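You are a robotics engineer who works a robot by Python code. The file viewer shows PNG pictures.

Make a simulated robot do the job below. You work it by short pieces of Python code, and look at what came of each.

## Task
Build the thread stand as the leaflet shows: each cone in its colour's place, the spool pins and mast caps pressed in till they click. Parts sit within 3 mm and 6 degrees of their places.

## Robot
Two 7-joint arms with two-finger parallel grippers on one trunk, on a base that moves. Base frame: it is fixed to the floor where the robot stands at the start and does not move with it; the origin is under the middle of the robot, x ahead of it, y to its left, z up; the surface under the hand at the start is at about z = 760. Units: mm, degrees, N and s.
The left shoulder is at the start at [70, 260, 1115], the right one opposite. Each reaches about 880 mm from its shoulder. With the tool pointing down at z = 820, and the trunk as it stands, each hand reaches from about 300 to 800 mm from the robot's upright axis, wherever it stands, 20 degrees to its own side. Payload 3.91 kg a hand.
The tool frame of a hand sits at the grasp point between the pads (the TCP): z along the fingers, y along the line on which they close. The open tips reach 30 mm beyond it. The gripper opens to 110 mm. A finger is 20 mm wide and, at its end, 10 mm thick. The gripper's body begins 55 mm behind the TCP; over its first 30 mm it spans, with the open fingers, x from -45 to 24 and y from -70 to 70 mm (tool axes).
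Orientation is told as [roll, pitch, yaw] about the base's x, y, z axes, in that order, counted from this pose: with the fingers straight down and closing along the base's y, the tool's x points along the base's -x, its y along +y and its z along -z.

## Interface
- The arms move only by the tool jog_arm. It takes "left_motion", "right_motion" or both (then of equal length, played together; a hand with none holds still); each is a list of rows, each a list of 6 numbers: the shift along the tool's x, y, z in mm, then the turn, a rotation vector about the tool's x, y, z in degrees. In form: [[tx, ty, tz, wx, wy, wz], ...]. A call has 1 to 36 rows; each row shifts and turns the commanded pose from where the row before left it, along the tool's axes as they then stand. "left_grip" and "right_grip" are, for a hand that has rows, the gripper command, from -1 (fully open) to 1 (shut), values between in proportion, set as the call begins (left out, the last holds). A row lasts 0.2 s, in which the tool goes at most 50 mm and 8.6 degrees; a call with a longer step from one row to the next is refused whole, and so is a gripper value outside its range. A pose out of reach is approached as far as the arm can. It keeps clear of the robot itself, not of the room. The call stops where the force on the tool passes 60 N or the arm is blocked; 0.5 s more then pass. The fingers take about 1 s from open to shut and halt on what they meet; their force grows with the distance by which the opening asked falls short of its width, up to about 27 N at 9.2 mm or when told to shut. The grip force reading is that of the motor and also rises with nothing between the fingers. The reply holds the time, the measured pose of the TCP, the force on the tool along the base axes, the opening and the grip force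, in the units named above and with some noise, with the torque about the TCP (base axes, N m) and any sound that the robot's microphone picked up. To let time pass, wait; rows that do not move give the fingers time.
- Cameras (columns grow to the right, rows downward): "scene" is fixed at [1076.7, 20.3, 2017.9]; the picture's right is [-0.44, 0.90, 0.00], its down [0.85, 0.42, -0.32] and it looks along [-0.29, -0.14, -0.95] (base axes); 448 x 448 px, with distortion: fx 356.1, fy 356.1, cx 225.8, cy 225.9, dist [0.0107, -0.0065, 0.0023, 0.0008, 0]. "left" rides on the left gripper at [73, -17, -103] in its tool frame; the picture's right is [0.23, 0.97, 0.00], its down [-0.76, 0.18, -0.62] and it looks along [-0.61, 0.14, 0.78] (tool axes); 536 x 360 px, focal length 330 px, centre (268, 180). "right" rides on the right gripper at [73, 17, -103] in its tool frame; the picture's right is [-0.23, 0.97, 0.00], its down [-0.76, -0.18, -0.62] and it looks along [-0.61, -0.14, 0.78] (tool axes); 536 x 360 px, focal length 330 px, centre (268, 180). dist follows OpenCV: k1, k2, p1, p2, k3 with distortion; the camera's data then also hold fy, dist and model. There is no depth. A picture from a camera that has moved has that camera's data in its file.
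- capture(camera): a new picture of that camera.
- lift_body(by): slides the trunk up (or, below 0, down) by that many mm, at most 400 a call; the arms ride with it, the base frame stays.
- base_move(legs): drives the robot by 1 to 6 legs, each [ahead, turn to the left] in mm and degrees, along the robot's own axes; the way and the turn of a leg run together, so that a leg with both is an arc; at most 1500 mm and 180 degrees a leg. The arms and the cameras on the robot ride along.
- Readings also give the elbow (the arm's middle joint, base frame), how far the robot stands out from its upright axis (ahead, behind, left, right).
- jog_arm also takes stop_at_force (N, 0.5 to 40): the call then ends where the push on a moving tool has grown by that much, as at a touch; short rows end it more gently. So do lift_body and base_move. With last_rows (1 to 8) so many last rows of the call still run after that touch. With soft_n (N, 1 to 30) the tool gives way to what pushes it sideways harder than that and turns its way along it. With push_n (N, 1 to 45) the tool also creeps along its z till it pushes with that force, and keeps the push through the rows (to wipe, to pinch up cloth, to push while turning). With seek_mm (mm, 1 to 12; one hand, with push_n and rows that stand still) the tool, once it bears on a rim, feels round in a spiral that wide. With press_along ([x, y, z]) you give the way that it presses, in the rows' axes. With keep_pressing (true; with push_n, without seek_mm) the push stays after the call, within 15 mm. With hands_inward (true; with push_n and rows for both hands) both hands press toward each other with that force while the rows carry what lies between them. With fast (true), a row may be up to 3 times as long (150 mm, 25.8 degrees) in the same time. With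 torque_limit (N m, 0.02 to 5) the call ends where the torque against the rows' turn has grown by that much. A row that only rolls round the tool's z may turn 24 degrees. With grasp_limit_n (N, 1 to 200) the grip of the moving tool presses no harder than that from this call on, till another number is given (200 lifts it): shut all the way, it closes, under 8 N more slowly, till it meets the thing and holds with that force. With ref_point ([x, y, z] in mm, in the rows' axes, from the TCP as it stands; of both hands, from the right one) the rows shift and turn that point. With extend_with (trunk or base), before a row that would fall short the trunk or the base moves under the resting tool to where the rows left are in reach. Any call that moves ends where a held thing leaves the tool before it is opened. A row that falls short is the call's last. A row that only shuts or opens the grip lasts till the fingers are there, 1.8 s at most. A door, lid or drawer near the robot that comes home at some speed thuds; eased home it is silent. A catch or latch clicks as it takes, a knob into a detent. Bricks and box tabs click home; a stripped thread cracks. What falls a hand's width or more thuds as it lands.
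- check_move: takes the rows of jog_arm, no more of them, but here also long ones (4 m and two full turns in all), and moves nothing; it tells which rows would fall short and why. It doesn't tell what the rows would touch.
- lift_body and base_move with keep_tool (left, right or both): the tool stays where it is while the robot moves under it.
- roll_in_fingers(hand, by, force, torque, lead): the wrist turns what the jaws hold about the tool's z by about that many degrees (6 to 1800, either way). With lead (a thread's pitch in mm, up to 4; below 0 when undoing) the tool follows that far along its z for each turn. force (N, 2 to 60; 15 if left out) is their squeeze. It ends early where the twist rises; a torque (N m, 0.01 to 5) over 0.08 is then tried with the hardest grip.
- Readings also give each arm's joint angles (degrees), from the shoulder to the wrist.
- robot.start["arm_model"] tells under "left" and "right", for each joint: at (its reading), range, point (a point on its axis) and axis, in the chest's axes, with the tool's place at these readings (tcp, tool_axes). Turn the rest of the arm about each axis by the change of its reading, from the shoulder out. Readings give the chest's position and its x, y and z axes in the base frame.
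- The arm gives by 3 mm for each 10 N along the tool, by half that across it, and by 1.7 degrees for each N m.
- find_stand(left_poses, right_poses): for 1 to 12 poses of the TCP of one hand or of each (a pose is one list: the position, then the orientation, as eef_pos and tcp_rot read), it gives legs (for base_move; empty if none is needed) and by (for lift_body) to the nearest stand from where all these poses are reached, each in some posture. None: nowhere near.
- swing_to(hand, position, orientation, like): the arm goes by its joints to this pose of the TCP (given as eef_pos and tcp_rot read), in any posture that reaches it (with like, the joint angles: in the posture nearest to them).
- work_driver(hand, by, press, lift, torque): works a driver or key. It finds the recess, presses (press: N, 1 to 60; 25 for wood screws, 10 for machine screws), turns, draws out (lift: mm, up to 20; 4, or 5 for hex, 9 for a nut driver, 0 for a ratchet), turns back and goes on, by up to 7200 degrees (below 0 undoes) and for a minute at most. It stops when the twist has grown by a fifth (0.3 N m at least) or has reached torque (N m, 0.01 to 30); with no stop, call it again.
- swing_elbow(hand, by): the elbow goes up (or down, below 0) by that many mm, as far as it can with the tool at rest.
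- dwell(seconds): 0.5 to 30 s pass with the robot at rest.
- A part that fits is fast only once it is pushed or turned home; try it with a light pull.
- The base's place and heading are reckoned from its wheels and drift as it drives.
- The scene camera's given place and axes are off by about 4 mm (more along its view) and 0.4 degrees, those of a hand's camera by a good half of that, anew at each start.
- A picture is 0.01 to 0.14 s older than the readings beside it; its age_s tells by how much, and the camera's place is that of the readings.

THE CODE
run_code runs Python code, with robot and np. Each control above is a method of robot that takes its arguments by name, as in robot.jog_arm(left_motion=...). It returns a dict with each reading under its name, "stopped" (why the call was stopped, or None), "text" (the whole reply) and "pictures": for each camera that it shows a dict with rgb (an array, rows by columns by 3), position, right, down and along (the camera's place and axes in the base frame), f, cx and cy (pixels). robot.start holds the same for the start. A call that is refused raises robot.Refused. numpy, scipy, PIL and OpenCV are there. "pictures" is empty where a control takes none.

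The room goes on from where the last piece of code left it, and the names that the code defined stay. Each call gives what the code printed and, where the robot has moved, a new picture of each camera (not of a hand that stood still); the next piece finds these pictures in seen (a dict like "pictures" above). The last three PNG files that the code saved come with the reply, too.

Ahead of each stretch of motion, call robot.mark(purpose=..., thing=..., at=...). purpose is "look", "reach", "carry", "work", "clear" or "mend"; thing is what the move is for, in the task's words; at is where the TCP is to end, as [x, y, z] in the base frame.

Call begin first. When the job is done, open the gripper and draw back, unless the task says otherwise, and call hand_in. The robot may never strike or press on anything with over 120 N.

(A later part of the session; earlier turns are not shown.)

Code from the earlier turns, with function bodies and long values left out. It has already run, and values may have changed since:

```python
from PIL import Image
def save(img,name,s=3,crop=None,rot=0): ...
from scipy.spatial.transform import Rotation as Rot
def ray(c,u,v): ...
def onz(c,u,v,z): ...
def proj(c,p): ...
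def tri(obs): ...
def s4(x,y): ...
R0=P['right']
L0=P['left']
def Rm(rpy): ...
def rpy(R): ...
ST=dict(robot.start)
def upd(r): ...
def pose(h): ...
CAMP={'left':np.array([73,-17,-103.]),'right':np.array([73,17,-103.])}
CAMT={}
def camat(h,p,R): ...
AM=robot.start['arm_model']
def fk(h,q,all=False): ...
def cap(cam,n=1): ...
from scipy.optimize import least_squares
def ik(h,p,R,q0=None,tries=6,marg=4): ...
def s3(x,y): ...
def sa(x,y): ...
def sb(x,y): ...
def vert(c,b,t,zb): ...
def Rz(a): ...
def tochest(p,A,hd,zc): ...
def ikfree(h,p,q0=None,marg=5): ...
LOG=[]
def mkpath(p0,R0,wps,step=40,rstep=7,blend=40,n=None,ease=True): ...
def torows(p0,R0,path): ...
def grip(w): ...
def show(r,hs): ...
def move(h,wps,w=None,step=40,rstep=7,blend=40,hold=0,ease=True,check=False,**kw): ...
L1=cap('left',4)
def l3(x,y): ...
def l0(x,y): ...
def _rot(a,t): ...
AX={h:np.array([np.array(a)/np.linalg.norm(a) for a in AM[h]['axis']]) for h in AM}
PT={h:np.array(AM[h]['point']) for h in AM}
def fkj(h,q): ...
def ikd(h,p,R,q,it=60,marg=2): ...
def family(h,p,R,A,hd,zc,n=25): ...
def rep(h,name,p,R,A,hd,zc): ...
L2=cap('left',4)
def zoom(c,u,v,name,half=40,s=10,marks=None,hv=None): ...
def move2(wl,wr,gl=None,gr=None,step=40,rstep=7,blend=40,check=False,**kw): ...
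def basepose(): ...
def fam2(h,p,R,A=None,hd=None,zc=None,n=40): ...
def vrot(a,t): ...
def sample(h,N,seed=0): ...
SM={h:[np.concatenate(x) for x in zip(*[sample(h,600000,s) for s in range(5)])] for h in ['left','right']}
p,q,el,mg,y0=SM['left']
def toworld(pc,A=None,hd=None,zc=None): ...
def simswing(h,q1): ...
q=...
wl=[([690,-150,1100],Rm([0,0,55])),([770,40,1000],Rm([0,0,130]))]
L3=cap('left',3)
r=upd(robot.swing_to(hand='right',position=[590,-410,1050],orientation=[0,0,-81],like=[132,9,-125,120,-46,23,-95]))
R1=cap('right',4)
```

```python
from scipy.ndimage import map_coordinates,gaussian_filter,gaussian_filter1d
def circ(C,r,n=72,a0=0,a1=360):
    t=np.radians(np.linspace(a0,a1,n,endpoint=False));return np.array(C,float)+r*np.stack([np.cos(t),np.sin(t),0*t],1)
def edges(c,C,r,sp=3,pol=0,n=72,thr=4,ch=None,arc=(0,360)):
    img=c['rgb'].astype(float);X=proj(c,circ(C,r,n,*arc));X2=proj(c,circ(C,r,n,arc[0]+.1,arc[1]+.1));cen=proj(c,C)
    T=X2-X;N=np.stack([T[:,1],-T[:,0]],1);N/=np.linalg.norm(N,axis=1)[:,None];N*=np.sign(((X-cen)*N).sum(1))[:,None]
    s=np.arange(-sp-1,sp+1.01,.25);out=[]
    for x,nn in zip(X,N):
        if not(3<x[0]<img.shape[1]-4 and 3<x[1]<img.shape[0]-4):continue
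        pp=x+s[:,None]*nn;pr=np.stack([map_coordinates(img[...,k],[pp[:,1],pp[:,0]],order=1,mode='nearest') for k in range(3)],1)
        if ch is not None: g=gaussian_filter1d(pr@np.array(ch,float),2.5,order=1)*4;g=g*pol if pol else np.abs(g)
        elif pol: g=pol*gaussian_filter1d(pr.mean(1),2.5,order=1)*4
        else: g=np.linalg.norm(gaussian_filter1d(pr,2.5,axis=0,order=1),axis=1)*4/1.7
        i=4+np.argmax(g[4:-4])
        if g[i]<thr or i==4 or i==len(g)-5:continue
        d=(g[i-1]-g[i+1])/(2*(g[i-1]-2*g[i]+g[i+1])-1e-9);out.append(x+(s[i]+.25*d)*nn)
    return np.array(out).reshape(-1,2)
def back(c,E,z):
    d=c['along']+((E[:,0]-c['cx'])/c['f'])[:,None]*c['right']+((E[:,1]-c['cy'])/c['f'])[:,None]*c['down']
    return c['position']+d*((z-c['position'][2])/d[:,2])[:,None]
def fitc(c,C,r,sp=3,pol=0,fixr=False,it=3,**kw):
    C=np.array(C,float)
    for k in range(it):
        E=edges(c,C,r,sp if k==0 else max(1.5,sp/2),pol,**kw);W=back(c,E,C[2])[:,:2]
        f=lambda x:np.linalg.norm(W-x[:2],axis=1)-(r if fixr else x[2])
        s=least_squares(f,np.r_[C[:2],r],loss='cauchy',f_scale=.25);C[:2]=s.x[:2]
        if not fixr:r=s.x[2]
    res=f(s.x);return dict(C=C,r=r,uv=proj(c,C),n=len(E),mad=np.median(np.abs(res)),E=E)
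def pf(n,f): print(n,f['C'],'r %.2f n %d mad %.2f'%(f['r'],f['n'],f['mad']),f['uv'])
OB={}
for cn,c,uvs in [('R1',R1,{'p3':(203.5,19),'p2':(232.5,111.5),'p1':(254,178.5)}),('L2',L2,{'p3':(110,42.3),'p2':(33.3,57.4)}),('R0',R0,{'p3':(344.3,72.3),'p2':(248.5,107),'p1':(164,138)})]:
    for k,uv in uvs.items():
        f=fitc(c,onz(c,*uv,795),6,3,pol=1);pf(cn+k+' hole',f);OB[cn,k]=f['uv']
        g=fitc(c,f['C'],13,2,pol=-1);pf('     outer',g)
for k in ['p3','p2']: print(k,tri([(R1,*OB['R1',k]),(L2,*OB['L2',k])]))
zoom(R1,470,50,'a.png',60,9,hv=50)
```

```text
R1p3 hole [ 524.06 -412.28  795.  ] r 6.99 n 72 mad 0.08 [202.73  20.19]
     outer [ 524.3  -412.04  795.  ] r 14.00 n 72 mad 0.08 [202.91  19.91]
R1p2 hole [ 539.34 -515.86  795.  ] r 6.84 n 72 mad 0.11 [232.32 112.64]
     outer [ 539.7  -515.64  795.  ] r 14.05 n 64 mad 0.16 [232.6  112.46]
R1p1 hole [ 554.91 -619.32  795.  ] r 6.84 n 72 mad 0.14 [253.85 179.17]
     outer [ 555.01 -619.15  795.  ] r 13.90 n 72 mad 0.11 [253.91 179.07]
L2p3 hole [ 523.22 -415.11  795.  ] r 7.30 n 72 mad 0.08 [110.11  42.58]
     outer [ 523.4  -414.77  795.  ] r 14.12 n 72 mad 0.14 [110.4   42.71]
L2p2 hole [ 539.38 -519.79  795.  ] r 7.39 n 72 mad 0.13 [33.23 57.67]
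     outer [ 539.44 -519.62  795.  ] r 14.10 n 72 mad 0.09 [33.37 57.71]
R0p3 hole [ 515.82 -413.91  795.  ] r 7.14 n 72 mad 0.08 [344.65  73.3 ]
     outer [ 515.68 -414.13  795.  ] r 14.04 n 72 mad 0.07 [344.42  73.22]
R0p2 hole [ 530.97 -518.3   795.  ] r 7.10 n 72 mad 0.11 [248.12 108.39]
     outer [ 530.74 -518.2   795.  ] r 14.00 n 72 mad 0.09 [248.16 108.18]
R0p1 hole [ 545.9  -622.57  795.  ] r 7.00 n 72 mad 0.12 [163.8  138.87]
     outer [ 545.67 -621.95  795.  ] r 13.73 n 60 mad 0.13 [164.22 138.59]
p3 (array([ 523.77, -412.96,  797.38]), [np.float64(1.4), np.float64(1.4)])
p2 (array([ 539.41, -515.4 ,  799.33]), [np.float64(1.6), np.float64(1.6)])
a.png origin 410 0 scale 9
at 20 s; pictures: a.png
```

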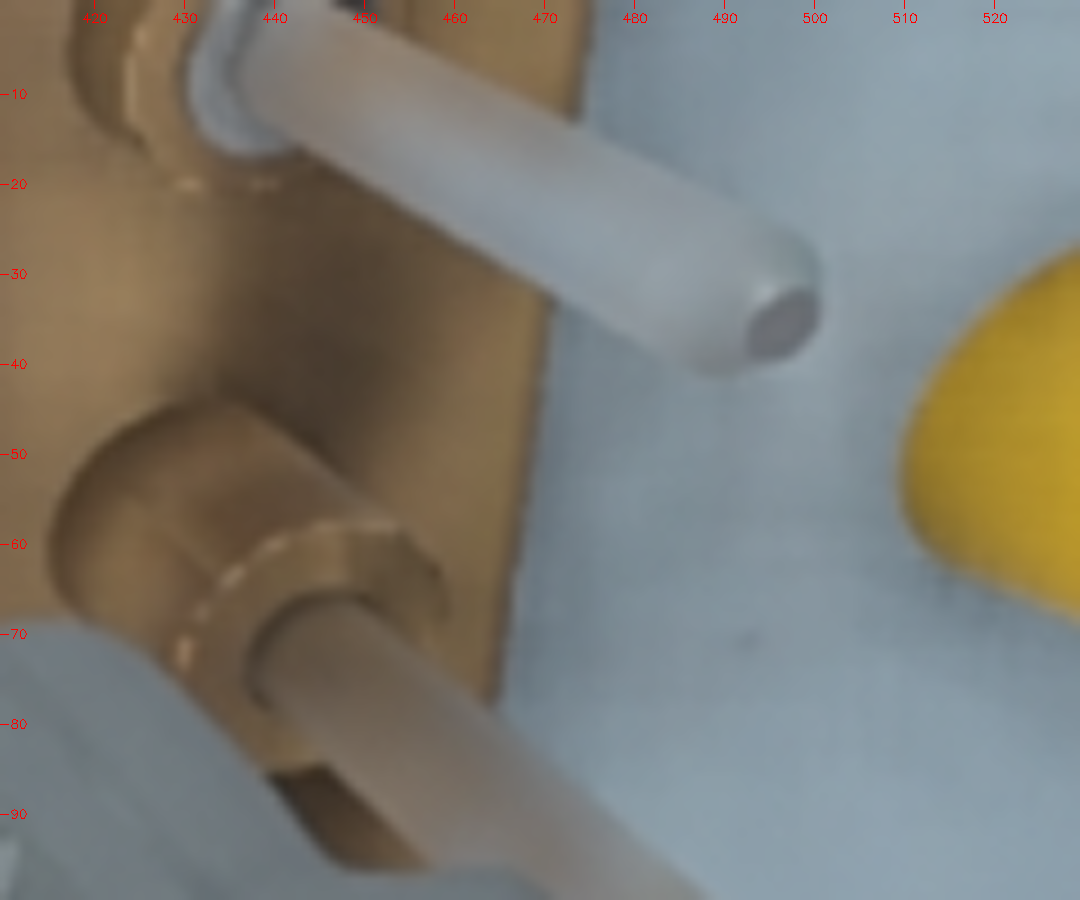

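```python
print(vert(L2,(213.8,183.5),(206.3,218.5),795));print(vert(R1,(439,7),(496.5,35.8),795))
print(onz(L2,178.2,190.6,795),onz(L2,142.8,197.3,795))
print('mast2 socket',onz(R1,444.5,72,815))
robot.mark(purpose='reach',thing='spool pin',at=[736,-300,868])
r=move('right',[([700,-310,985],None),([736,-300,945],Rm([0,0,-81]))],w=40)
R2=cap('right',4);save(R2['rgb'],'a.png',3,(100,0,436,260))
```

```text
(array([ 738.38, -298.99,  795.  ]), array([ 738.37, -299.02,  897.48]))
(array([ 757.27, -417.23,  795.  ]), array([ 757.86, -416.05,  897.56]))
[ 748.85 -357.98  795.  ] [ 758.69 -417.11  795.  ]
mast2 socket [ 769.34 -475.39  815.  ]
t=21.5 stopped=None
 right pos [735.1, -297.7, 946.3] rot [0.1, 0.2, -81.0] F [-0.6, -1.0, -0.5] M [0.01, -0.02, -0.02] w 39.7 gf 0.0 elbow [566.1, -456.9, 1298.9] q [109.1, -13.9, -124.6, 73.1, -56.4, 28.4, -113.0]
 chest [196.6, -215.0, 1200.3] base [198.1, -215.1, -14.1]
 right joints allow a turn about the tool's z of: [300.0, -70.0]
at 22 s; pictures: scene, right, a.png
```

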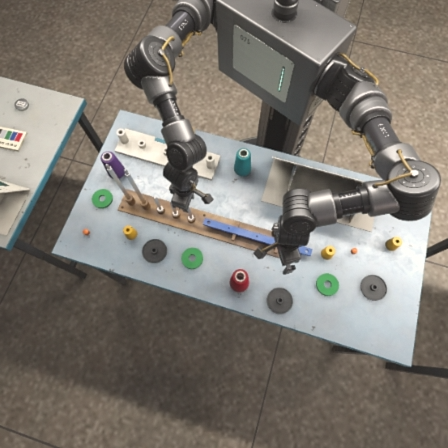

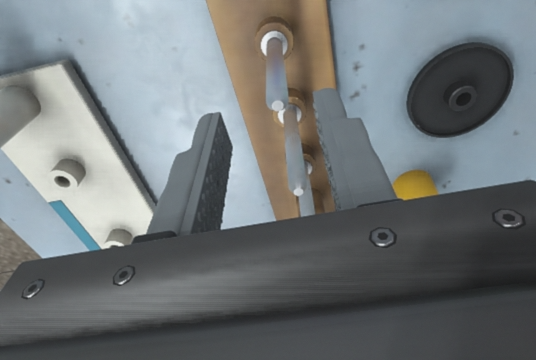

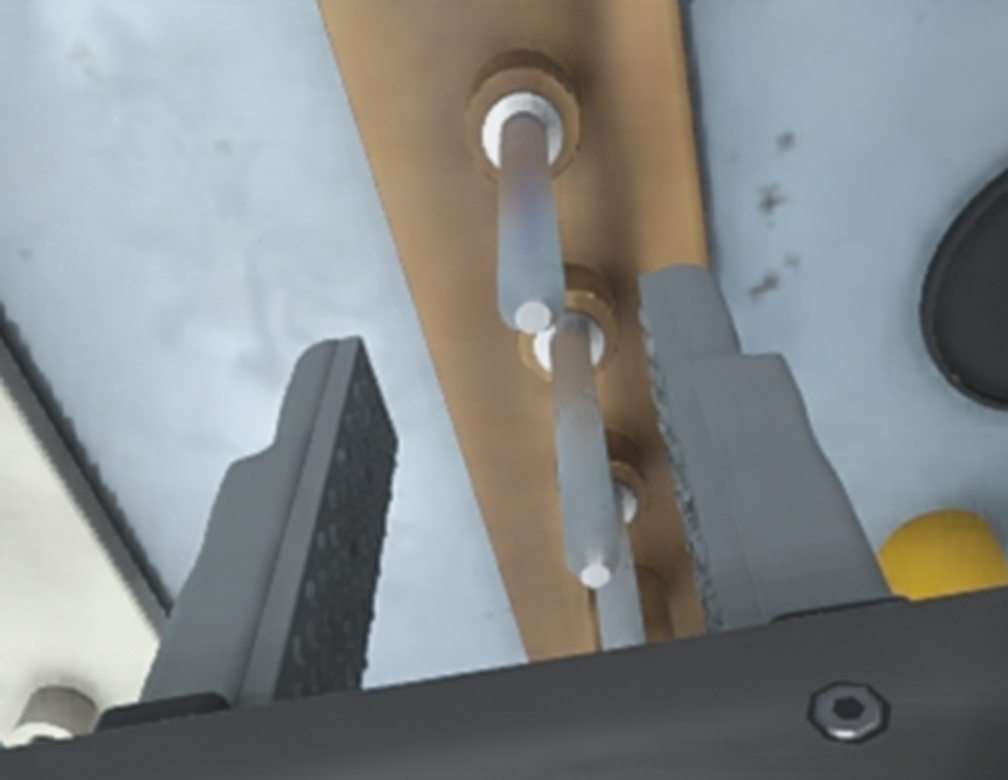

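```python
NOM={}
for h,sg in [('left',-1),('right',1)]:
    pos=np.array([73,17*sg,-103.]);al=np.mean([CAMT[h]['along']],0)
    NOM[h]=np.stack([CAMT[h]['right'],CAMT[h]['down'],CAMT[h]['along']],1)
# symmetric nominal axes
Ml=NOM['left'];Mr=NOM['right'].copy();Mr[1,:]*=-1;Mr[:,0]*=-1
Mm=Rot.from_matrix(np.array([Ml,Mr])).mean().as_matrix();NOM['left']=Mm;M2=Mm.copy();M2[1,:]*=-1;M2[:,0]*=-1;NOM['right']=M2
def tcpof(h,c):
    R=np.stack([c['right'],c['down'],c['along']],1)@NOM[h].T;R=Rot.from_matrix(R).as_matrix();return c['position']-R@CAMP[h],R
for c in [R0,R1,R2]: p,R=tcpof('right',c);print(p,rpy(R))
for c in [L0,L1,L2,L3]: p,R=tcpof('left',c);print(p,rpy(R))
a,B,_,_=fkj('right',ST['right_joint angles']);print('fk',toworld(a),rpy(Rz(-14.1)@B))
f=fitc(R2,onz(R2,274,44,797),9,3,pol=-1);pf('collar',f)
g=fitc(R2,onz(R2,274,42,795),14,2);pf('boss',g)
t=fitc(R2,onz(R2,277.3,105.3,897),3,2,pol=-1);pf('top',t)
t2=fitc(R2,onz(R2,298,191,897),3,2,pol=-1);pf('top2',t2)
print(vert(R2,f['uv'],t['uv'],797),tri([(R2,*t['uv']),(L2,206.3,218.5)]))
f3=fitc(R2,onz(R2,62,182,795),7,3,pol=1);pf('p3',f3);print(tri([(R2,*f3['uv']),(R1,*OB['R1','p3'])]))
zoom(R2,280,70,'a.png',40,10,marks=[f['E'],g['E'],t['E']],hv=55)
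```

```text
[ 451.64 -478.04 1017.39] [-0.01 -0.07  0.06]
[ 589.85 -409.61 1050.41] [ -0.09  -0.3  -81.01]
[ 735.55 -296.94  947.95] [  0.11   0.17 -80.94]
[ 387.16   25.76 1120.41] [-0.01  0.07  0.06]
[ 339.02   74.48 1073.34] [-0.1  11.89 -0.06]
[ 544.19 -224.2  1159.21] [  0.06  11.98 -13.99]
[770.19  40.86 999.55] [ -0.21   0.15 130.17]
fk [[ 737.51 -298.77  946.68]] [  0.26   0.09 -81.14]
collar [ 740.06 -296.11  797.  ] r 9.89 n 57 mad 0.06 [273.64  44.92]
boss [ 739.97 -295.53  795.  ] r 14.55 n 46 mad 0.17 [273.43  43.32]
top [ 740.24 -296.7   897.  ] r 2.95 n 66 mad 0.06 [277.04 105.43]
top2 [ 749.91 -354.69  897.  ] r 3.01 n 72 mad 0.06 [297.91 191.55]
(array([ 740.02, -296.14,  797.  ]), array([ 740.22, -296.14,  898.2 ])) (array([ 740.48, -299.1 ,  893.56]), [np.float64(0.7), np.float64(0.7)])
p3 [ 522.62 -411.7   795.  ] r 7.14 n 72 mad 0.09 [ 61.89 181.2 ]
(array([ 523.85, -411.53,  795.97]), [np.float64(0.7), np.float64(0.7)])
a.png origin 240 15 scale 10
at 22 s; pictures: a.png
```

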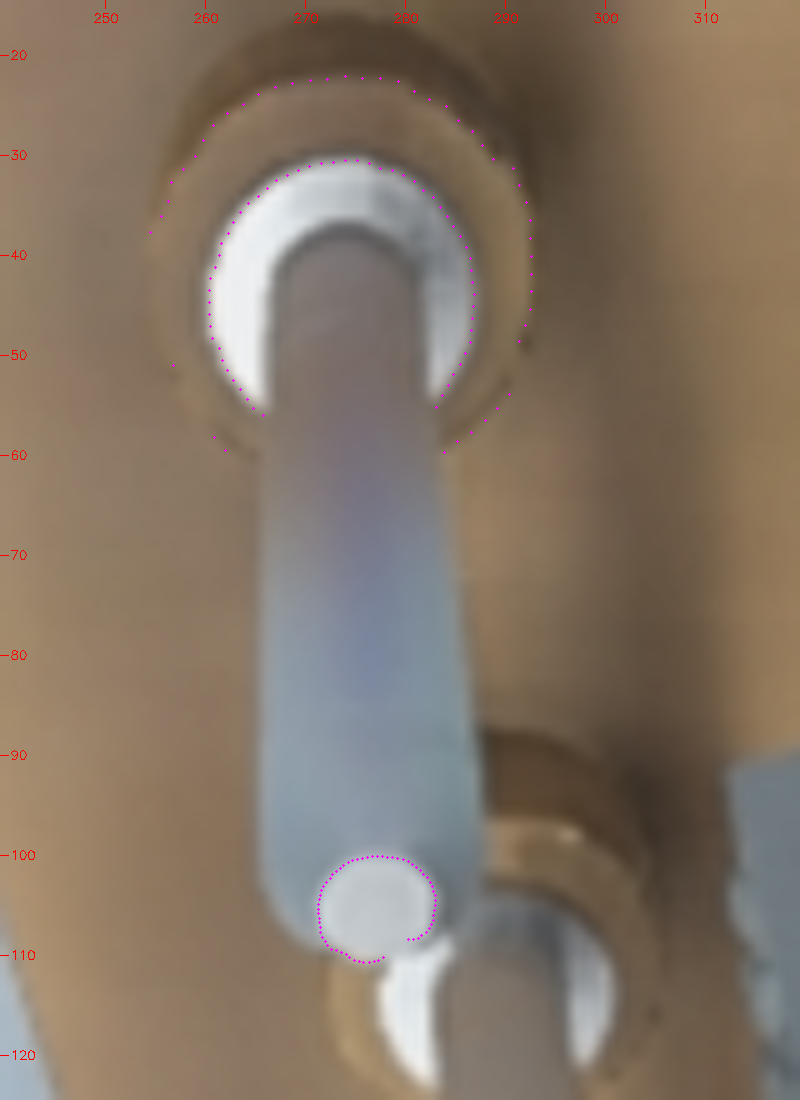

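```python
def camtool(h): return dict(position=CAMP[h],right=NOM[h][:,0],down=NOM[h][:,1],along=NOM[h][:,2],f=330.,cx=268.,cy=180.)
def tips(w): return np.array([[x,s*w/2,30] for s in (-1,1) for x in (10,-10)])
for h,c,w in [('right',R0,110),('right',R2,39.8),('left',L3,110)]:
    print(h,w,proj(camtool(h),tips(w)).round(1).tolist())
def multi(items,name,half=30,s=8):
    ims=[]
    for c,u,v,marks in items:
        zoom(c,u,v,'tmp.png',half,s,marks);im=np.array(Image.open('tmp.png'));pad=np.zeros((2*half*s,2*half*s,3),np.uint8);pad[:im.shape[0],:im.shape[1]]=im;ims.append(pad)
    while len(ims)%2: ims.append(ims[0]*0)
    Image.fromarray(np.concatenate([np.concatenate(ims[0::2],1),np.concatenate(ims[1::2],1)],0)).save(name)
    import os;os.remove('tmp.png')
it=[]
for h,c,w in [('right',R1,110),('right',R2,39.8),('left',L3,110)]:
    X=proj(camtool(h),tips(w))
    for k in (0,2): it.append((c,*X[k:k+2].mean(0),[X[k],X[k+1]]))
multi(it,'a.png',32,8)
```

```text
right 110 [[147.1, 132.0], [165.1, 166.1], [391.6, 79.4], [391.6, 121.3]]
right 39.8 [[219.5, 116.4], [232.6, 152.8], [307.8, 97.4], [314.4, 136.6]]
left 110 [[144.4, 79.4], [144.4, 121.3], [388.9, 132.0], [370.9, 166.1]]
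tmp.png origin 124 117 scale 8
tmp.png origin 360 68 scale 8
tmp.png origin 194 103 scale 8
tmp.png origin 279 85 scale 8
tmp.png origin 112 68 scale 8
tmp.png origin 348 117 scale 8
at 22 s; pictures: a.png
```

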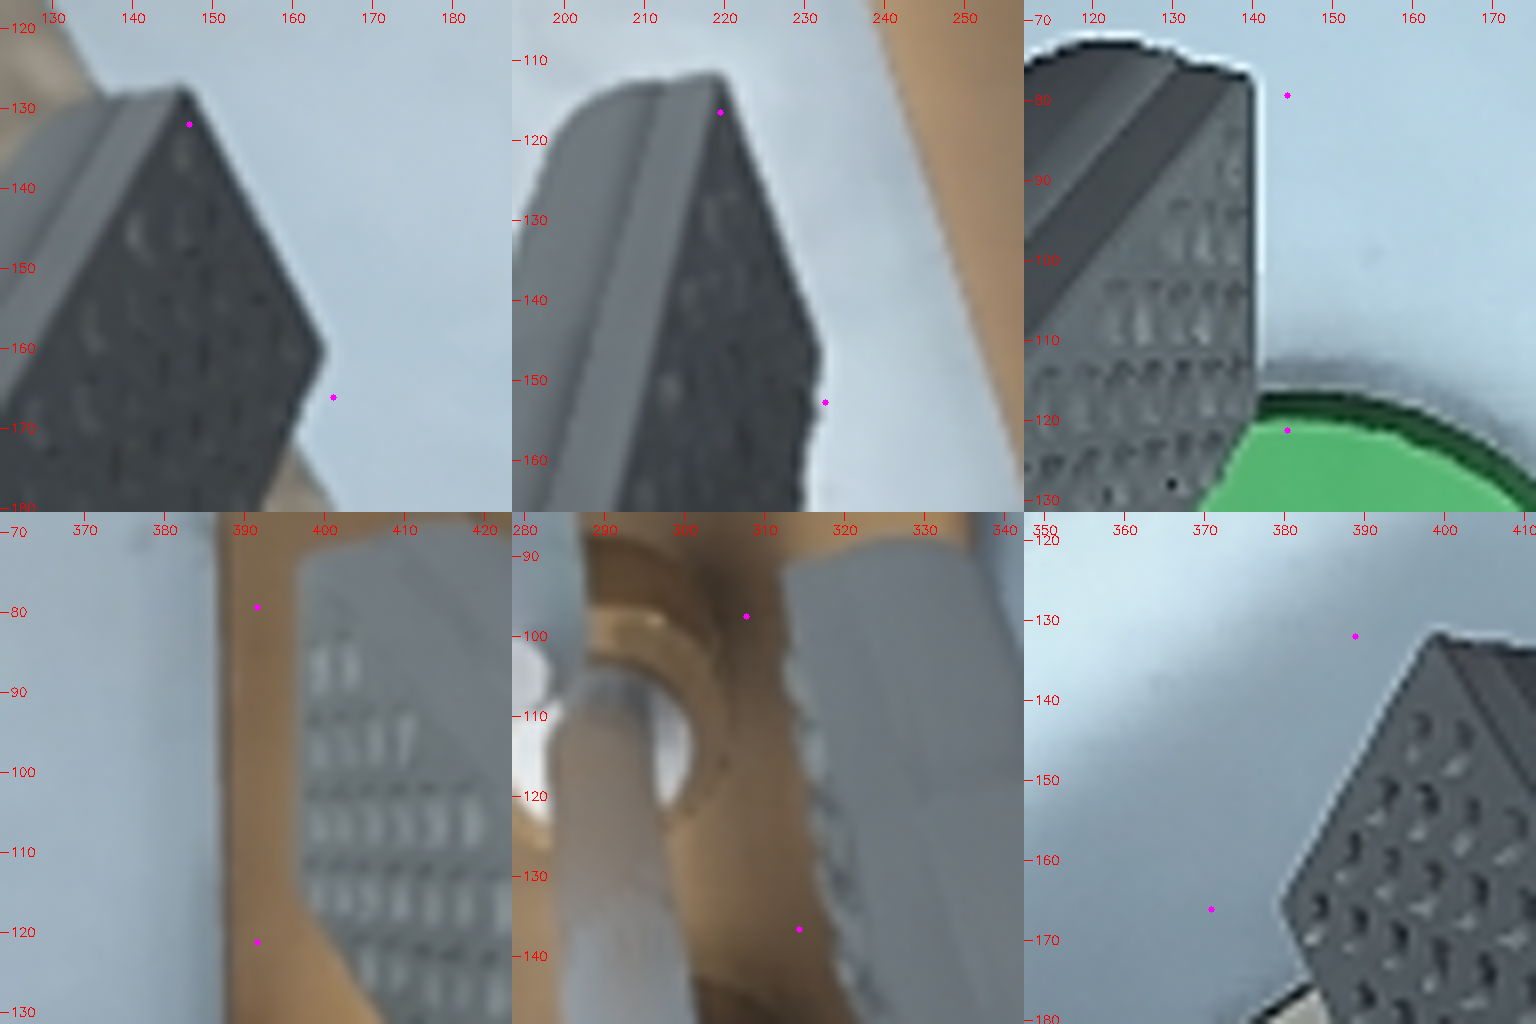

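```python
VIEW={'R0':('right',R0,0),'L2':('left',L2,1),'L3':('left',L3,1),'R1':('right',R1,1),'R2':('right',R2,1)}
OBS=[(v,k,*uv,.3) for (v,k),uv in OB.items()]
OBS+=[('R2','p3',*f3['uv'],.3),('R2','pin3t',*t['uv'],.3),('R2','pin2t',*t2['uv'],.3),('L2','pin3t',206.3,218.5,.7),('R2','pin3c',*f['uv'],.5),('L2','pin3c',213.8,183.5,.7)]
for vn,uv in [('R0',(442,57.7)),('L2',(159.7,32.8))]:
    c=VIEW[vn][1];ff=fitc(c,onz(c,*uv,833),9,3,pol=1);pf('sockL '+vn,ff);OBS.append((vn,'sL',*ff['uv'],.3));pf('  outer',fitc(c,ff['C'],17,2,pol=-1))
for vn,k,uv,r_ in [('L2','barR',(255,176.6),6),('L2','barL',(483,132.6),6),('L2','bar3',(433.8,142.4),3),('L2','bar2',(367.2,155),3),('L2','bar1',(302,167.8),3),('L3','barL',(263.7,153.3),6),('L3','bar3',(317,106.3),3),('L3','bar2',(409.7,24),3)]:
    c=VIEW[vn][1];ff=fitc(c,onz(c,*uv,800),r_,2);pf(vn+k,ff);OBS.append((vn,k,*ff['uv'],.4))
FING=[('right',110,0,146.5,127.3),('right',110,1,164.3,160.5),('right',110,2,396.7,73.5),('right',110,3,396.7,114.5),('right',39.8,0,219.3,111.3),('right',39.8,1,232.5,147),('right',39.8,2,312.3,91.3),
('left',110,0,140.3,76.8),('left',110,1,140.3,119),('left',110,2,398.8,131.5),('left',110,3,379.3,165.5)]
CAL={'left':np.zeros(6),'right':np.zeros(6)};ODO={}
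def corr(c,x):
    M=np.stack([c['right'],c['down'],c['along']],1);d=dict(c);d['position']=c['position']+M@x[:3];M=M@Rot.from_rotvec(np.radians(x[3:])).as_matrix()
    d['right'],d['down'],d['along']=M.T;return d
def cc(h,c): return corr(c,CAL[h])
def BA(ref,verbose=True):
    global FEAT,FG
    names=sorted({o[1] for o in OBS});names=[n for n in names if sum(o[1]==n for o in OBS)>1];obs=[o for o in OBS if o[1] in names]
    stands=sorted({v[2] for v in VIEW.values()}-{ref});vs=sorted({o[0] for o in obs})
    X0=np.array([tri([(VIEW[o[0]][1],o[2],o[3]) for o in obs if o[1]==n])[0] for n in names])
    ns,nv=len(stands),len(vs)
    def unpack(x): return {'left':x[:6],'right':x[6:12]},x[12:15],dict(zip(stands,x[15:15+3*ns].reshape(-1,3))),dict(zip(vs,x[15+3*ns:15+3*ns+6*nv].reshape(-1,6))),dict(zip(names,x[15+3*ns+6*nv:].reshape(-1,3)))
    def res(x,det=False):
        cal,fg,od,dv,F=unpack(x);r=[];cams={v:corr(VIEW[v][1],cal[VIEW[v][0]]+dv[v]) for v in vs}
        for v,k,u,w,s in obs:
            p=F[k];st=VIEW[v][2]
            if st!=ref: p=Rz(od[st][2])@(p-[200,-215,0])+[200+od[st][0],-215+od[st][1],0]
            r.append((proj(cams[v],p)-[u,w])/s)
        if det: return r
        for h,w,i,u,v in FING:
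            p=np.array([(10+fg[0])*(1 if i%2==0 else -1),(w/2+fg[1])*(-1 if i<2 else 1),30+fg[2]]);r.append((proj(corr(camtool(h),cal[h]),p)-[u,v])/.6)
        for h in cal: r.append(cal[h]/[2,2,3.5,.25,.25,.25])
        r.append(fg/[.5,1,.7])
        for s in od: r.append(od[s]/[8,8,1])
        for v in dv: r.append(dv[v]/[.3,.3,.3,.04,.04,.04])
        for a,b,d in DIST:
            if a in F and b in F: r.append([(F[a][2]-F[b][2])/.2])
        return np.concatenate(r)
    s=least_squares(res,np.r_[np.zeros(15+3*ns+6*nv),X0.ravel()],loss='soft_l1');cal,FG,od,dv,FEAT=unpack(s.x);CAL.update(cal);ODO.clear();ODO.update(od)
    if verbose:
        print('cost',s.cost,'cal',CAL,'fg',FG,'odo',od)
        for k in FEAT: print(k,FEAT[k],end='; ')
        print('\nbig:',[(o[0],o[1],(r*o[4]).round(1).tolist()) for o,r in zip(obs,res(s.x,True)) if np.abs(r).max()>1.8])
        print('dv',{v:d.round(2).tolist() for v,d in dv.items() if np.abs(d[:3]).max()>.4})
DIST=[('p1','p2',0),('p2','p3',0),('barL','bar3',0),('barL','bar2',0)]
BA(1)
```

```text
sockL R0 [ 505.84 -336.54  833.  ] r 8.37 n 72 mad 0.07 [442.11  58.63]
  outer [ 505.83 -336.68  833.  ] r 16.19 n 70 mad 0.08 [441.94  58.66]
sockL L2 [ 511.55 -338.99  833.  ] r 8.36 n 72 mad 0.13 [159.8   33.11]
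  outer [ 511.66 -338.67  833.  ] r 16.21 n 72 mad 0.11 [160.08  33.2 ]
L2barR [ 726.75 -231.74  800.  ] r 5.67 n 72 mad 0.10 [254.86 176.86]
L2barL [666.03 126.39 800.  ] r 5.68 n 52 mad 0.10 [483.22 133.01]
L2bar3 [678.95  50.84 800.  ] r 2.80 n 72 mad 0.19 [433.89 142.55]
L2bar2 [696.39 -52.72 800.  ] r 2.86 n 72 mad 0.14 [367.32 155.26]
L2bar1 [ 714.16 -156.    800.  ] r 2.82 n 72 mad 0.12 [302.03 167.95]
L3barL [672.31 121.06 800.  ] r 5.80 n 72 mad 0.10 [263.32 152.25]
L3bar3 [685.1   45.66 800.  ] r 2.91 n 72 mad 0.07 [316.   105.79]
L3bar2 [702.84 -57.35 800.  ] r 3.08 n 59 mad 0.05 [408.78  23.59]
cost 7.786236595467759 cal {'left': array([-0.87, -0.04,  5.59,  0.1 , -0.21,  0.16]), 'right': array([-1.12,  2.36,  1.  , -0.04,  0.12, -0.11])} fg [-0.34  0.9   0.04] odo {0: array([-5.67, -0.58, -0.15])}
bar2 [699.6  -54.61 792.06]; bar3 [682.24  49.55 792.07]; barL [669.67 125.65 792.06]; p1 [ 554.53 -621.13  797.39]; p2 [ 538.98 -517.58  797.41]; p3 [ 523.42 -414.1   797.44]; pin3c [ 739.15 -301.19  789.99]; pin3t [ 739.29 -301.63  893.11]; sL [ 512.07 -338.16  837.77]; 
big: []
dv {}
at 22 s; pictures: none, as the robot has not moved
```

```python
def pose(h): return tcpof(h,robot.capture(camera=h)['pictures'][h])
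def pp(h): p,R=pose(h);print(h,'at',p,rpy(R));return p,R
def shut(h,w=None,n=1,**kw):
    r=upd(robot.jog_arm(**{h+'_motion':[[0]*6]*n,h+'_grip':1.0 if w is None else grip(w)},**kw));LOG.append(r);show(r,[h]);return r
RP=Rm([0,0,-81])
r=move('right',[([739.3,-301.3,915],RP),([739.3,-301.4,853],RP)],step=30,blend=10)
p,R=pp('right');R3=cap('right',3)
c=cc('right',R3);f=fitc(c,[739.2,-301.3,790],10,4,pol=-1);pf('collar',f)
save(R3['rgb'],'a.png',3,(100,0,436,260))
```

```text
t=23.0 stopped=None
 right pos [740.9, -303.9, 851.5] rot [0.0, 0.2, -81.0] F [0.1, 0.5, -0.5] M [0.01, 0.0, 0.02] w 39.7 gf 0.0 elbow [580.4, -455.9, 1217.5] q [94.9, -14.2, -122.9, 64.1, -60.3, 18.5, -121.1]
 chest [197.9, -215.9, 1200.4] base [198.1, -215.1, -14.1]
 right joints allow a turn about the tool's z of: [310.0, -70.0]
right at [ 741.64 -303.44  851.49] [  0.06   0.23 -81.02]
collar [ 740.99 -302.05  790.  ] r 10.15 n 57 mad 0.04 [268.14  90.13]
at 23 s; pictures: scene, right, a.png
```

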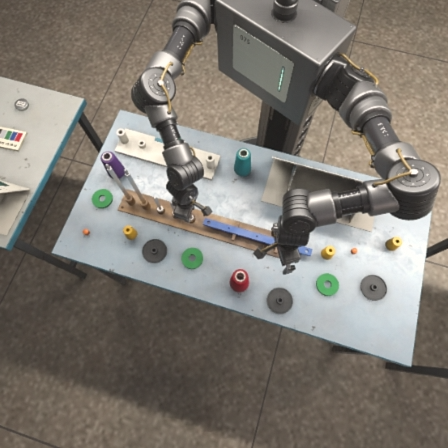

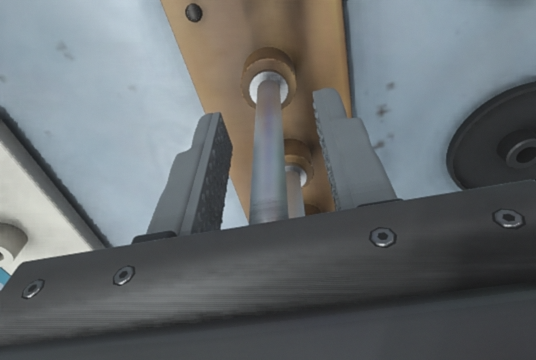

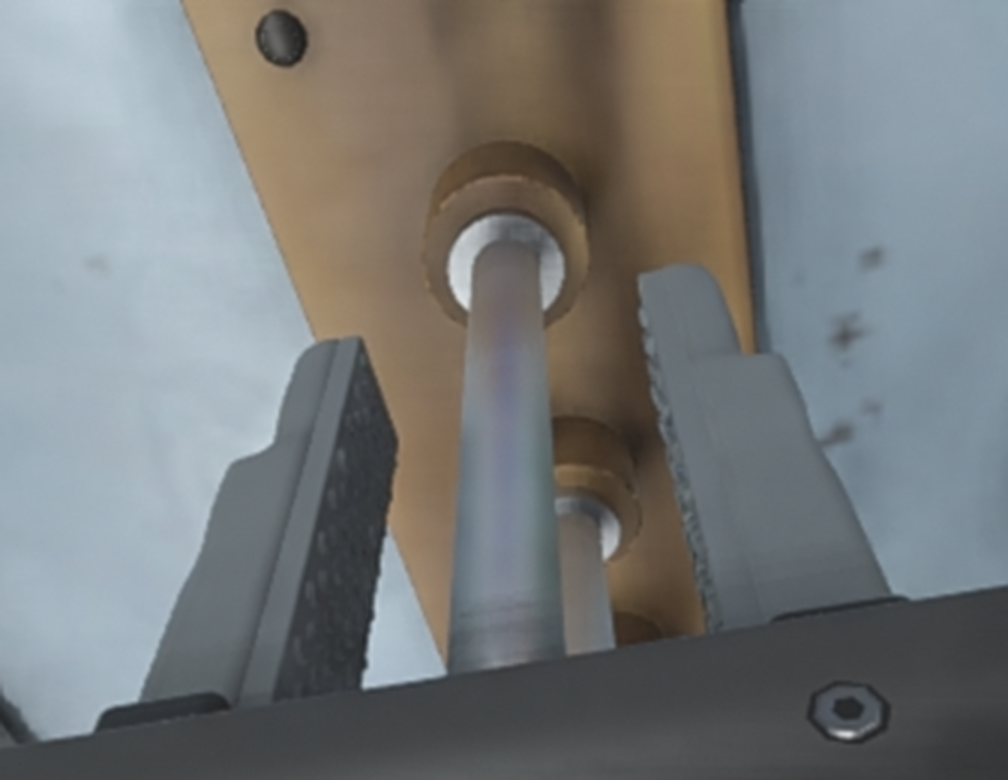

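```python
r=shut('right')
p,R=pp('right')
def intool(h,c,C,r,**kw):
    ct=cc(h,camtool(h));ct['rgb']=c['rgb'];return fitc(ct,C,r,**kw)
c=cap('right',3);f=intool('right',c,[1,0,61.5],10,sp=4,pol=-1);pf('collar in tool',f)
robot.mark(purpose='carry',thing='spool pin',at=[554.5,-621,860])
r=move('right',[(p+[0,0,40],None)],step=15,stop_at_force=15)
c=cap('right',3);f=intool('right',c,[1,0,61.5],10,sp=4,pol=-1);pf('collar in tool',f);pp('right')
zoom(c,268,100,'a.png',60,8)
```

```text
t=23.8 stopped=None
 right pos [741.0, -303.9, 852.5] rot [0.0, 0.1, -81.0] F [-0.6, -0.9, -0.6] M [-0.01, -0.01, -0.03] w 11.1 gf 27.4 elbow [580.4, -455.9, 1217.5] q [94.9, -14.2, -122.9, 64.3, -60.3, 18.4, -121.0]
 chest [197.6, -215.8, 1200.6] base [198.1, -215.1, -14.1]
 right joints allow a turn about the tool's z of: [310.0, -70.0]
right at [ 738.37 -302.27  851.79] [  0.     0.17 -80.93]
collar in tool [ 1.33 -0.07 61.5 ] r 10.11 n 59 mad 0.05 [268.89  89.78]
t=25.8 stopped=None
 right pos [740.4, -303.4, 891.7] rot [0.0, 0.1, -81.0] F [0.0, 0.1, 0.0] M [0.0, 0.0, 0.0] w 11.1 gf 26.7 elbow [578.9, -462.7, 1243.5] q [99.3, -13.1, -120.4, 67.4, -62.6, 20.4, -119.9]
 chest [197.5, -215.8, 1200.6] base [198.1, -215.1, -14.1]
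 right joints allow a turn about the tool's z of: [300.0, -70.0]
collar in tool [ 1.35 -0.07 61.5 ] r 10.09 n 52 mad 0.05 [268.88  89.73]
right at [ 739.6  -303.09  891.51] [ -0.02   0.15 -81.04]
a.png origin 208 40 scale 8
at 26 s; pictures: scene, right, a.png
```

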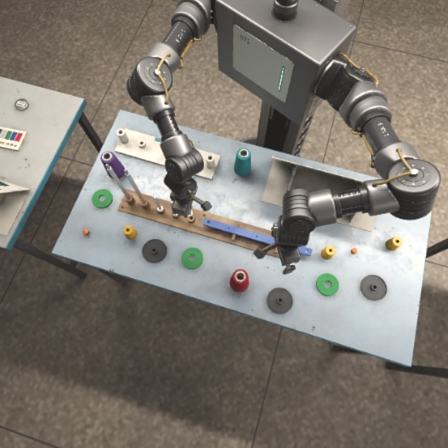

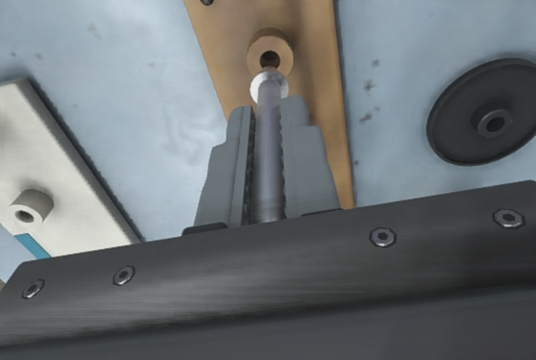

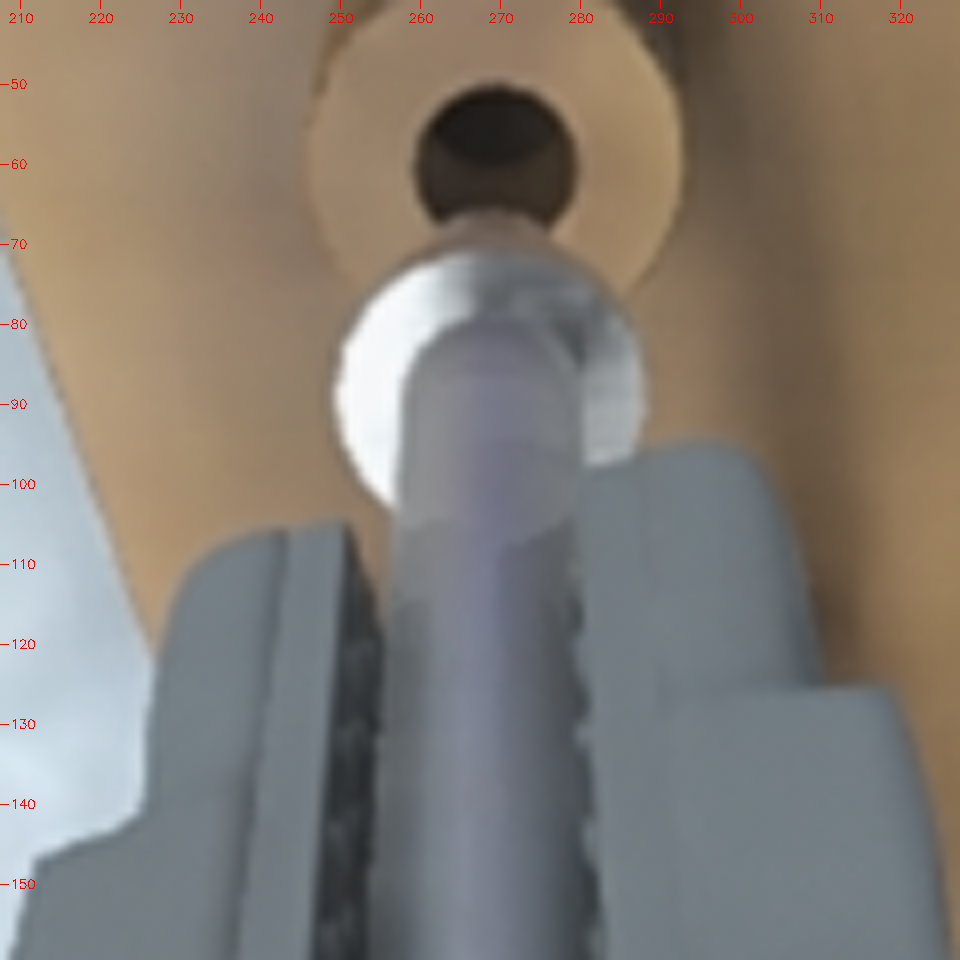

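```python
g=intool('right',c,[1.3,0,104.5],7,sp=4,pol=1);pf('rack hole in tool',g)
def pose(h):
    p,R=tcpof(h,robot.capture(camera=h)['pictures'][h]);p2=np.array(ST[h+'_eef_pos'],float);R2_=Rm(ST[h+'_tcp_rot'])
    return .4*p+.6*p2,Rot.from_matrix(np.array([R,R2_])).mean().as_matrix()
def shot(h,n=3):
    """picture with calibrated camera placed from the fused pose"""
    c=cap(h,n);p,R=pose(h);t=camtool(h)
    raw=dict(c,position=p+R@t['position'],right=R@t['right'],down=R@t['down'],along=R@t['along'])
    d=cc(h,raw);d['raw']=raw;d['p']=p;d['R']=R;return d
PIN_T=f['C'].copy()
tgt=np.array([554.5,-621.1,902])-RP@[PIN_T[0],PIN_T[1],0]
r=move('right',[([640,-335,925],RP),([565,-570,925],RP),(tgt,RP)])
c=shot('right');R4=c
f=fitc(c,FEAT['p1'],7,5,pol=1);pf('hole',f);g=fitc(c,f['C'],14,2,pol=-1);pf('outer',g)
print('hole in tool',c['R'].T@(f['C']-c['p']),c['p'],rpy(c['R']))
zoom(c,268,80,'a.png',60,8,marks=[f['E'],g['E']])
```

```text
rack hole in tool [  1.76   0.56 104.5 ] r 6.39 n 62 mad 0.04 [269.51  60.76]
t=28.7 stopped=None
 right pos [553.9, -622.3, 903.2] rot [0.0, 0.1, -81.0] F [-0.2, 1.3, -0.6] M [-0.03, 0.01, 0.01] w 11.1 gf 26.9 elbow [420.6, -789.0, 1269.1] q [106.8, 43.1, -124.1, 120.2, -64.6, -0.3, -129.6]
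 chest [196.4, -215.0, 1201.8] base [198.1, -215.1, -14.1]
 right joints allow a turn about the tool's z of: [300.0, -40.0]
hole [ 553.64 -622.48  797.39] r 7.40 n 57 mad 0.18 [269.27  64.49]
outer [ 553.7  -621.87  797.39] r 13.87 n 45 mad 0.04 [269.31  63.52]
hole in tool [ -1.03  -0.23 106.1 ] [ 553.72 -621.5   903.49] [ -0.     0.04 -80.95]
a.png origin 208 20 scale 8
at 29 s; pictures: scene, right, a.png
```

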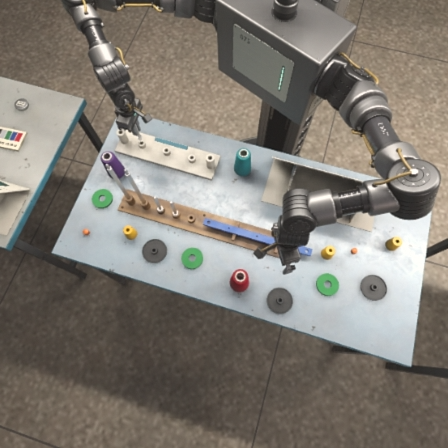

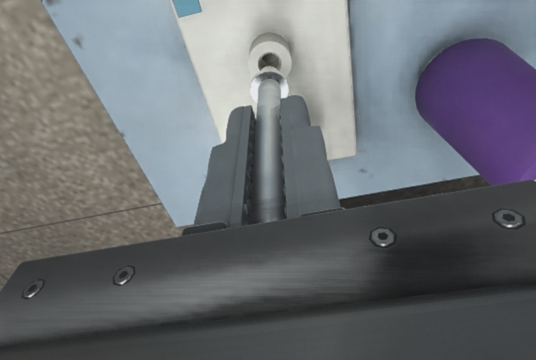

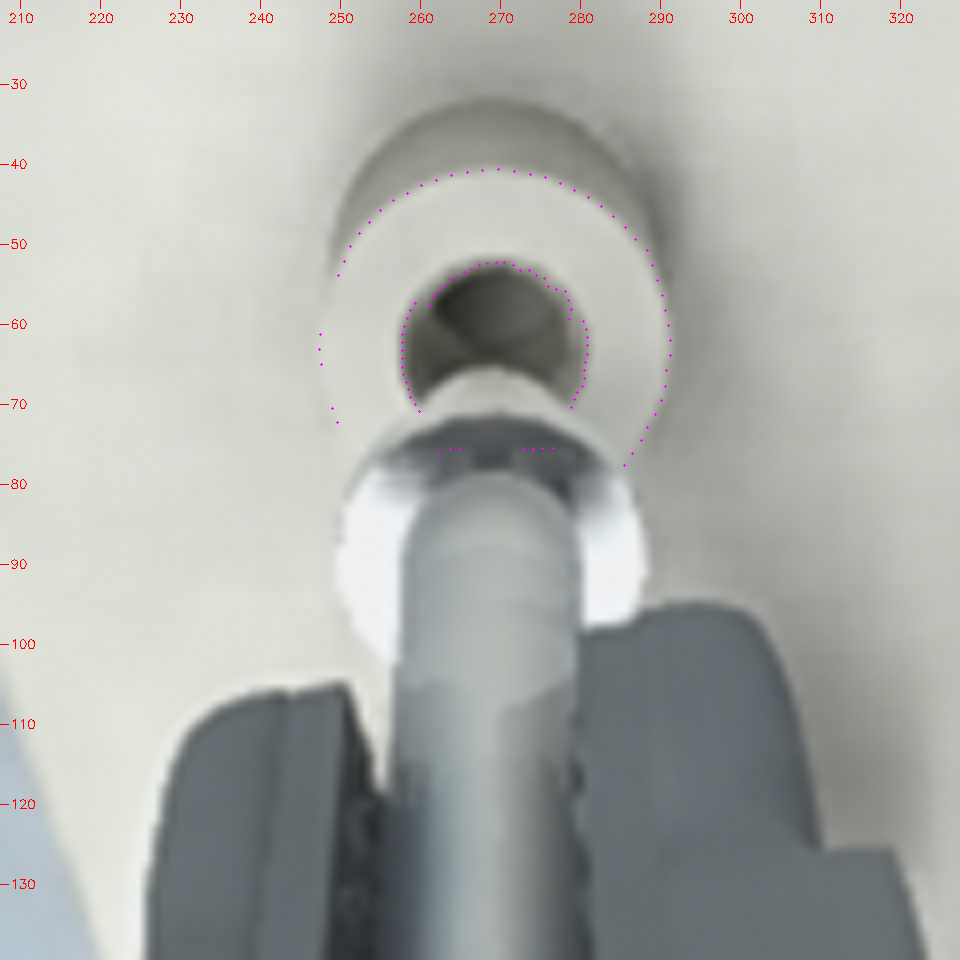

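```python
def jog(h,rows,**kw):
    r=upd(robot.jog_arm(**{h+'_motion':[list(map(float,list(x)+[0]*(6-len(x)))) for x in rows]},**kw));LOG.append(r);show(r,[h]);return r
robot.mark(purpose='work',thing='spool pin',at=[553.5,-623.5,860])
r=jog('right',[[-1.5,-.2,5],[-.6,-.1,5]]+[[0,0,5]]*8,stop_at_force=6)
c=shot('right');zoom(c,268,100,'a.png',60,8)
```

```text
t=31.1 stopped=stopped in row 10 (right hand): the force on the tool changed by as much as was asked; the commanded pose now lies on the row's line, as far along as the tool got
 right pos [555.5, -624.8, 864.6] rot [-0.1, 0.2, -81.0] F [-0.1, -0.3, -4.7] M [0.0, 0.0, -0.03] w 11.1 gf 26.4 elbow [427.3, -789.9, 1235.2] q [99.7, 43.5, -122.3, 116.9, -64.0, -4.8, -132.7]
 chest [197.9, -216.7, 1203.2] base [198.1, -215.1, -14.1]
 right joints allow a turn about the tool's z of: [300.0, -40.0]
 stopped in row 10 (right hand): the force on the tool changed by as much as was asked; the commanded pose now lies on the row's line, as far along as the tool got
a.png origin 208 40 scale 8
at 31 s; pictures: scene, right, a.png
```

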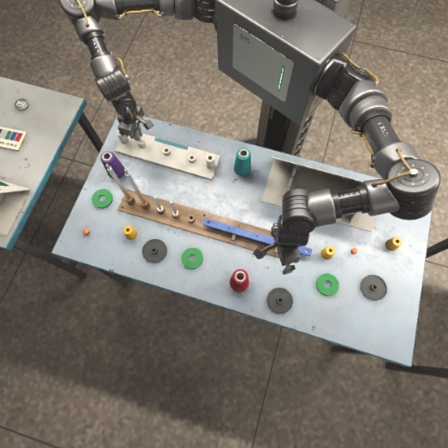

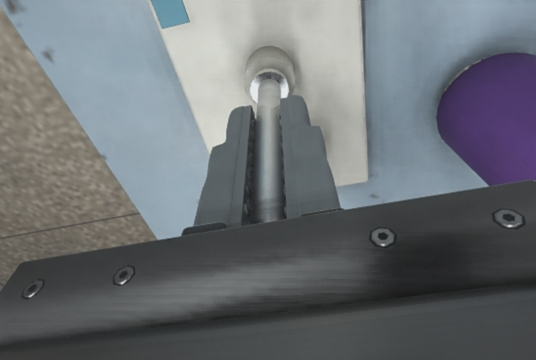

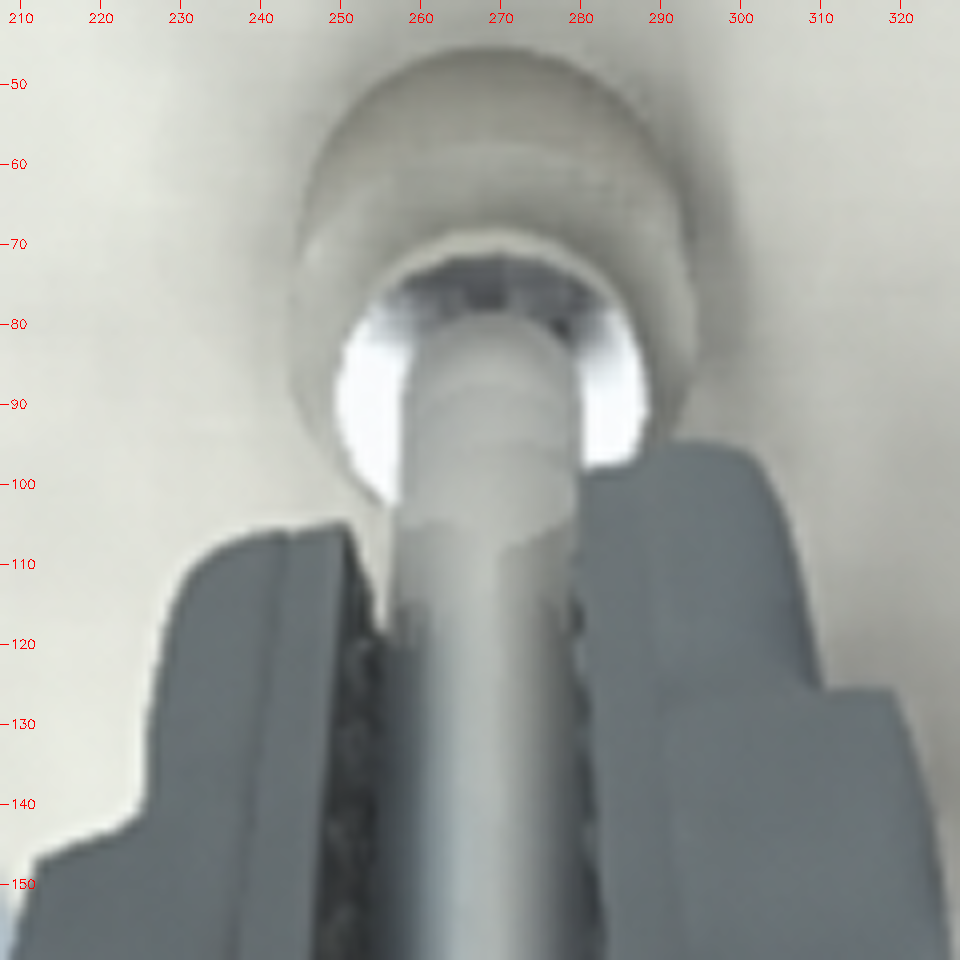

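```python
r=jog('right',[[0,0,1.5]]*10,stop_at_force=28)
print(r['text'])
c=shot('right');zoom(c,268,100,'a.png',60,8)
```

```text
t=33.4 stopped=None
 right pos [555.5, -624.1, 859.8] rot [0.2, -0.2, -81.0] F [1.0, -2.1, 21.1] M [0.03, 0.13, 0.0] w 11.1 gf 27.2 elbow [423.9, -789.4, 1228.9] q [98.8, 43.5, -122.2, 116.3, -63.6, -5.6, -133.3]
 chest [195.4, -214.0, 1201.6] base [198.1, -215.1, -14.1]
 right joints allow a turn about the tool's z of: [300.0, -40.0]
 heard: snap
time: 33.4
left_eef_pos: [768.3, 42.0, 999.6]
left_tcp_rot: [-0.3, 0.3, 130.0]
left_ft_force: [-0.5, 0.0, 0.0]
left_moment: [0.01, -0.03, 0.0]
left_width: 109.9
left_grasp_force: 0.0
left_joint angles: [120.9, 48.8, -126.6, 107.9, -72.0, 14.8, -70.8]
left_elbow: [624.2, 221.4, 1323.5]
right_eef_pos: [555.5, -624.1, 859.8]
right_tcp_rot: [0.2, -0.2, -81.0]
right_ft_force: [1.0, -2.1, 21.1]
right_moment: [0.03, 0.13, 0.0]
right_width: 11.1
right_grasp_force: 27.2
right_joint angles: [98.8, 43.5, -122.2, 116.3, -63.6, -5.6, -133.3]
right_elbow: [423.9, -789.4, 1228.9]
right joints allow a turn about the tool's z of: [300.0, -40.0]
trunk travel left (down, up): [-713.0, 227.0]
robot x, y, heading: [198.1, -215.1, -14.1]
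stands out: [586.0, 284.0, 612.0, 579.0]
chest position: [195.4, -214.0, 1201.6]
chest axes: [[0.9702, -0.2422, 0.0015], [0.2422, 0.9702, -0.001], [-0.0012, 0.0013, 1.0]]
heard: snap
a.png origin 208 40 scale 8
at 33 s; pictures: scene, right, a.png
```

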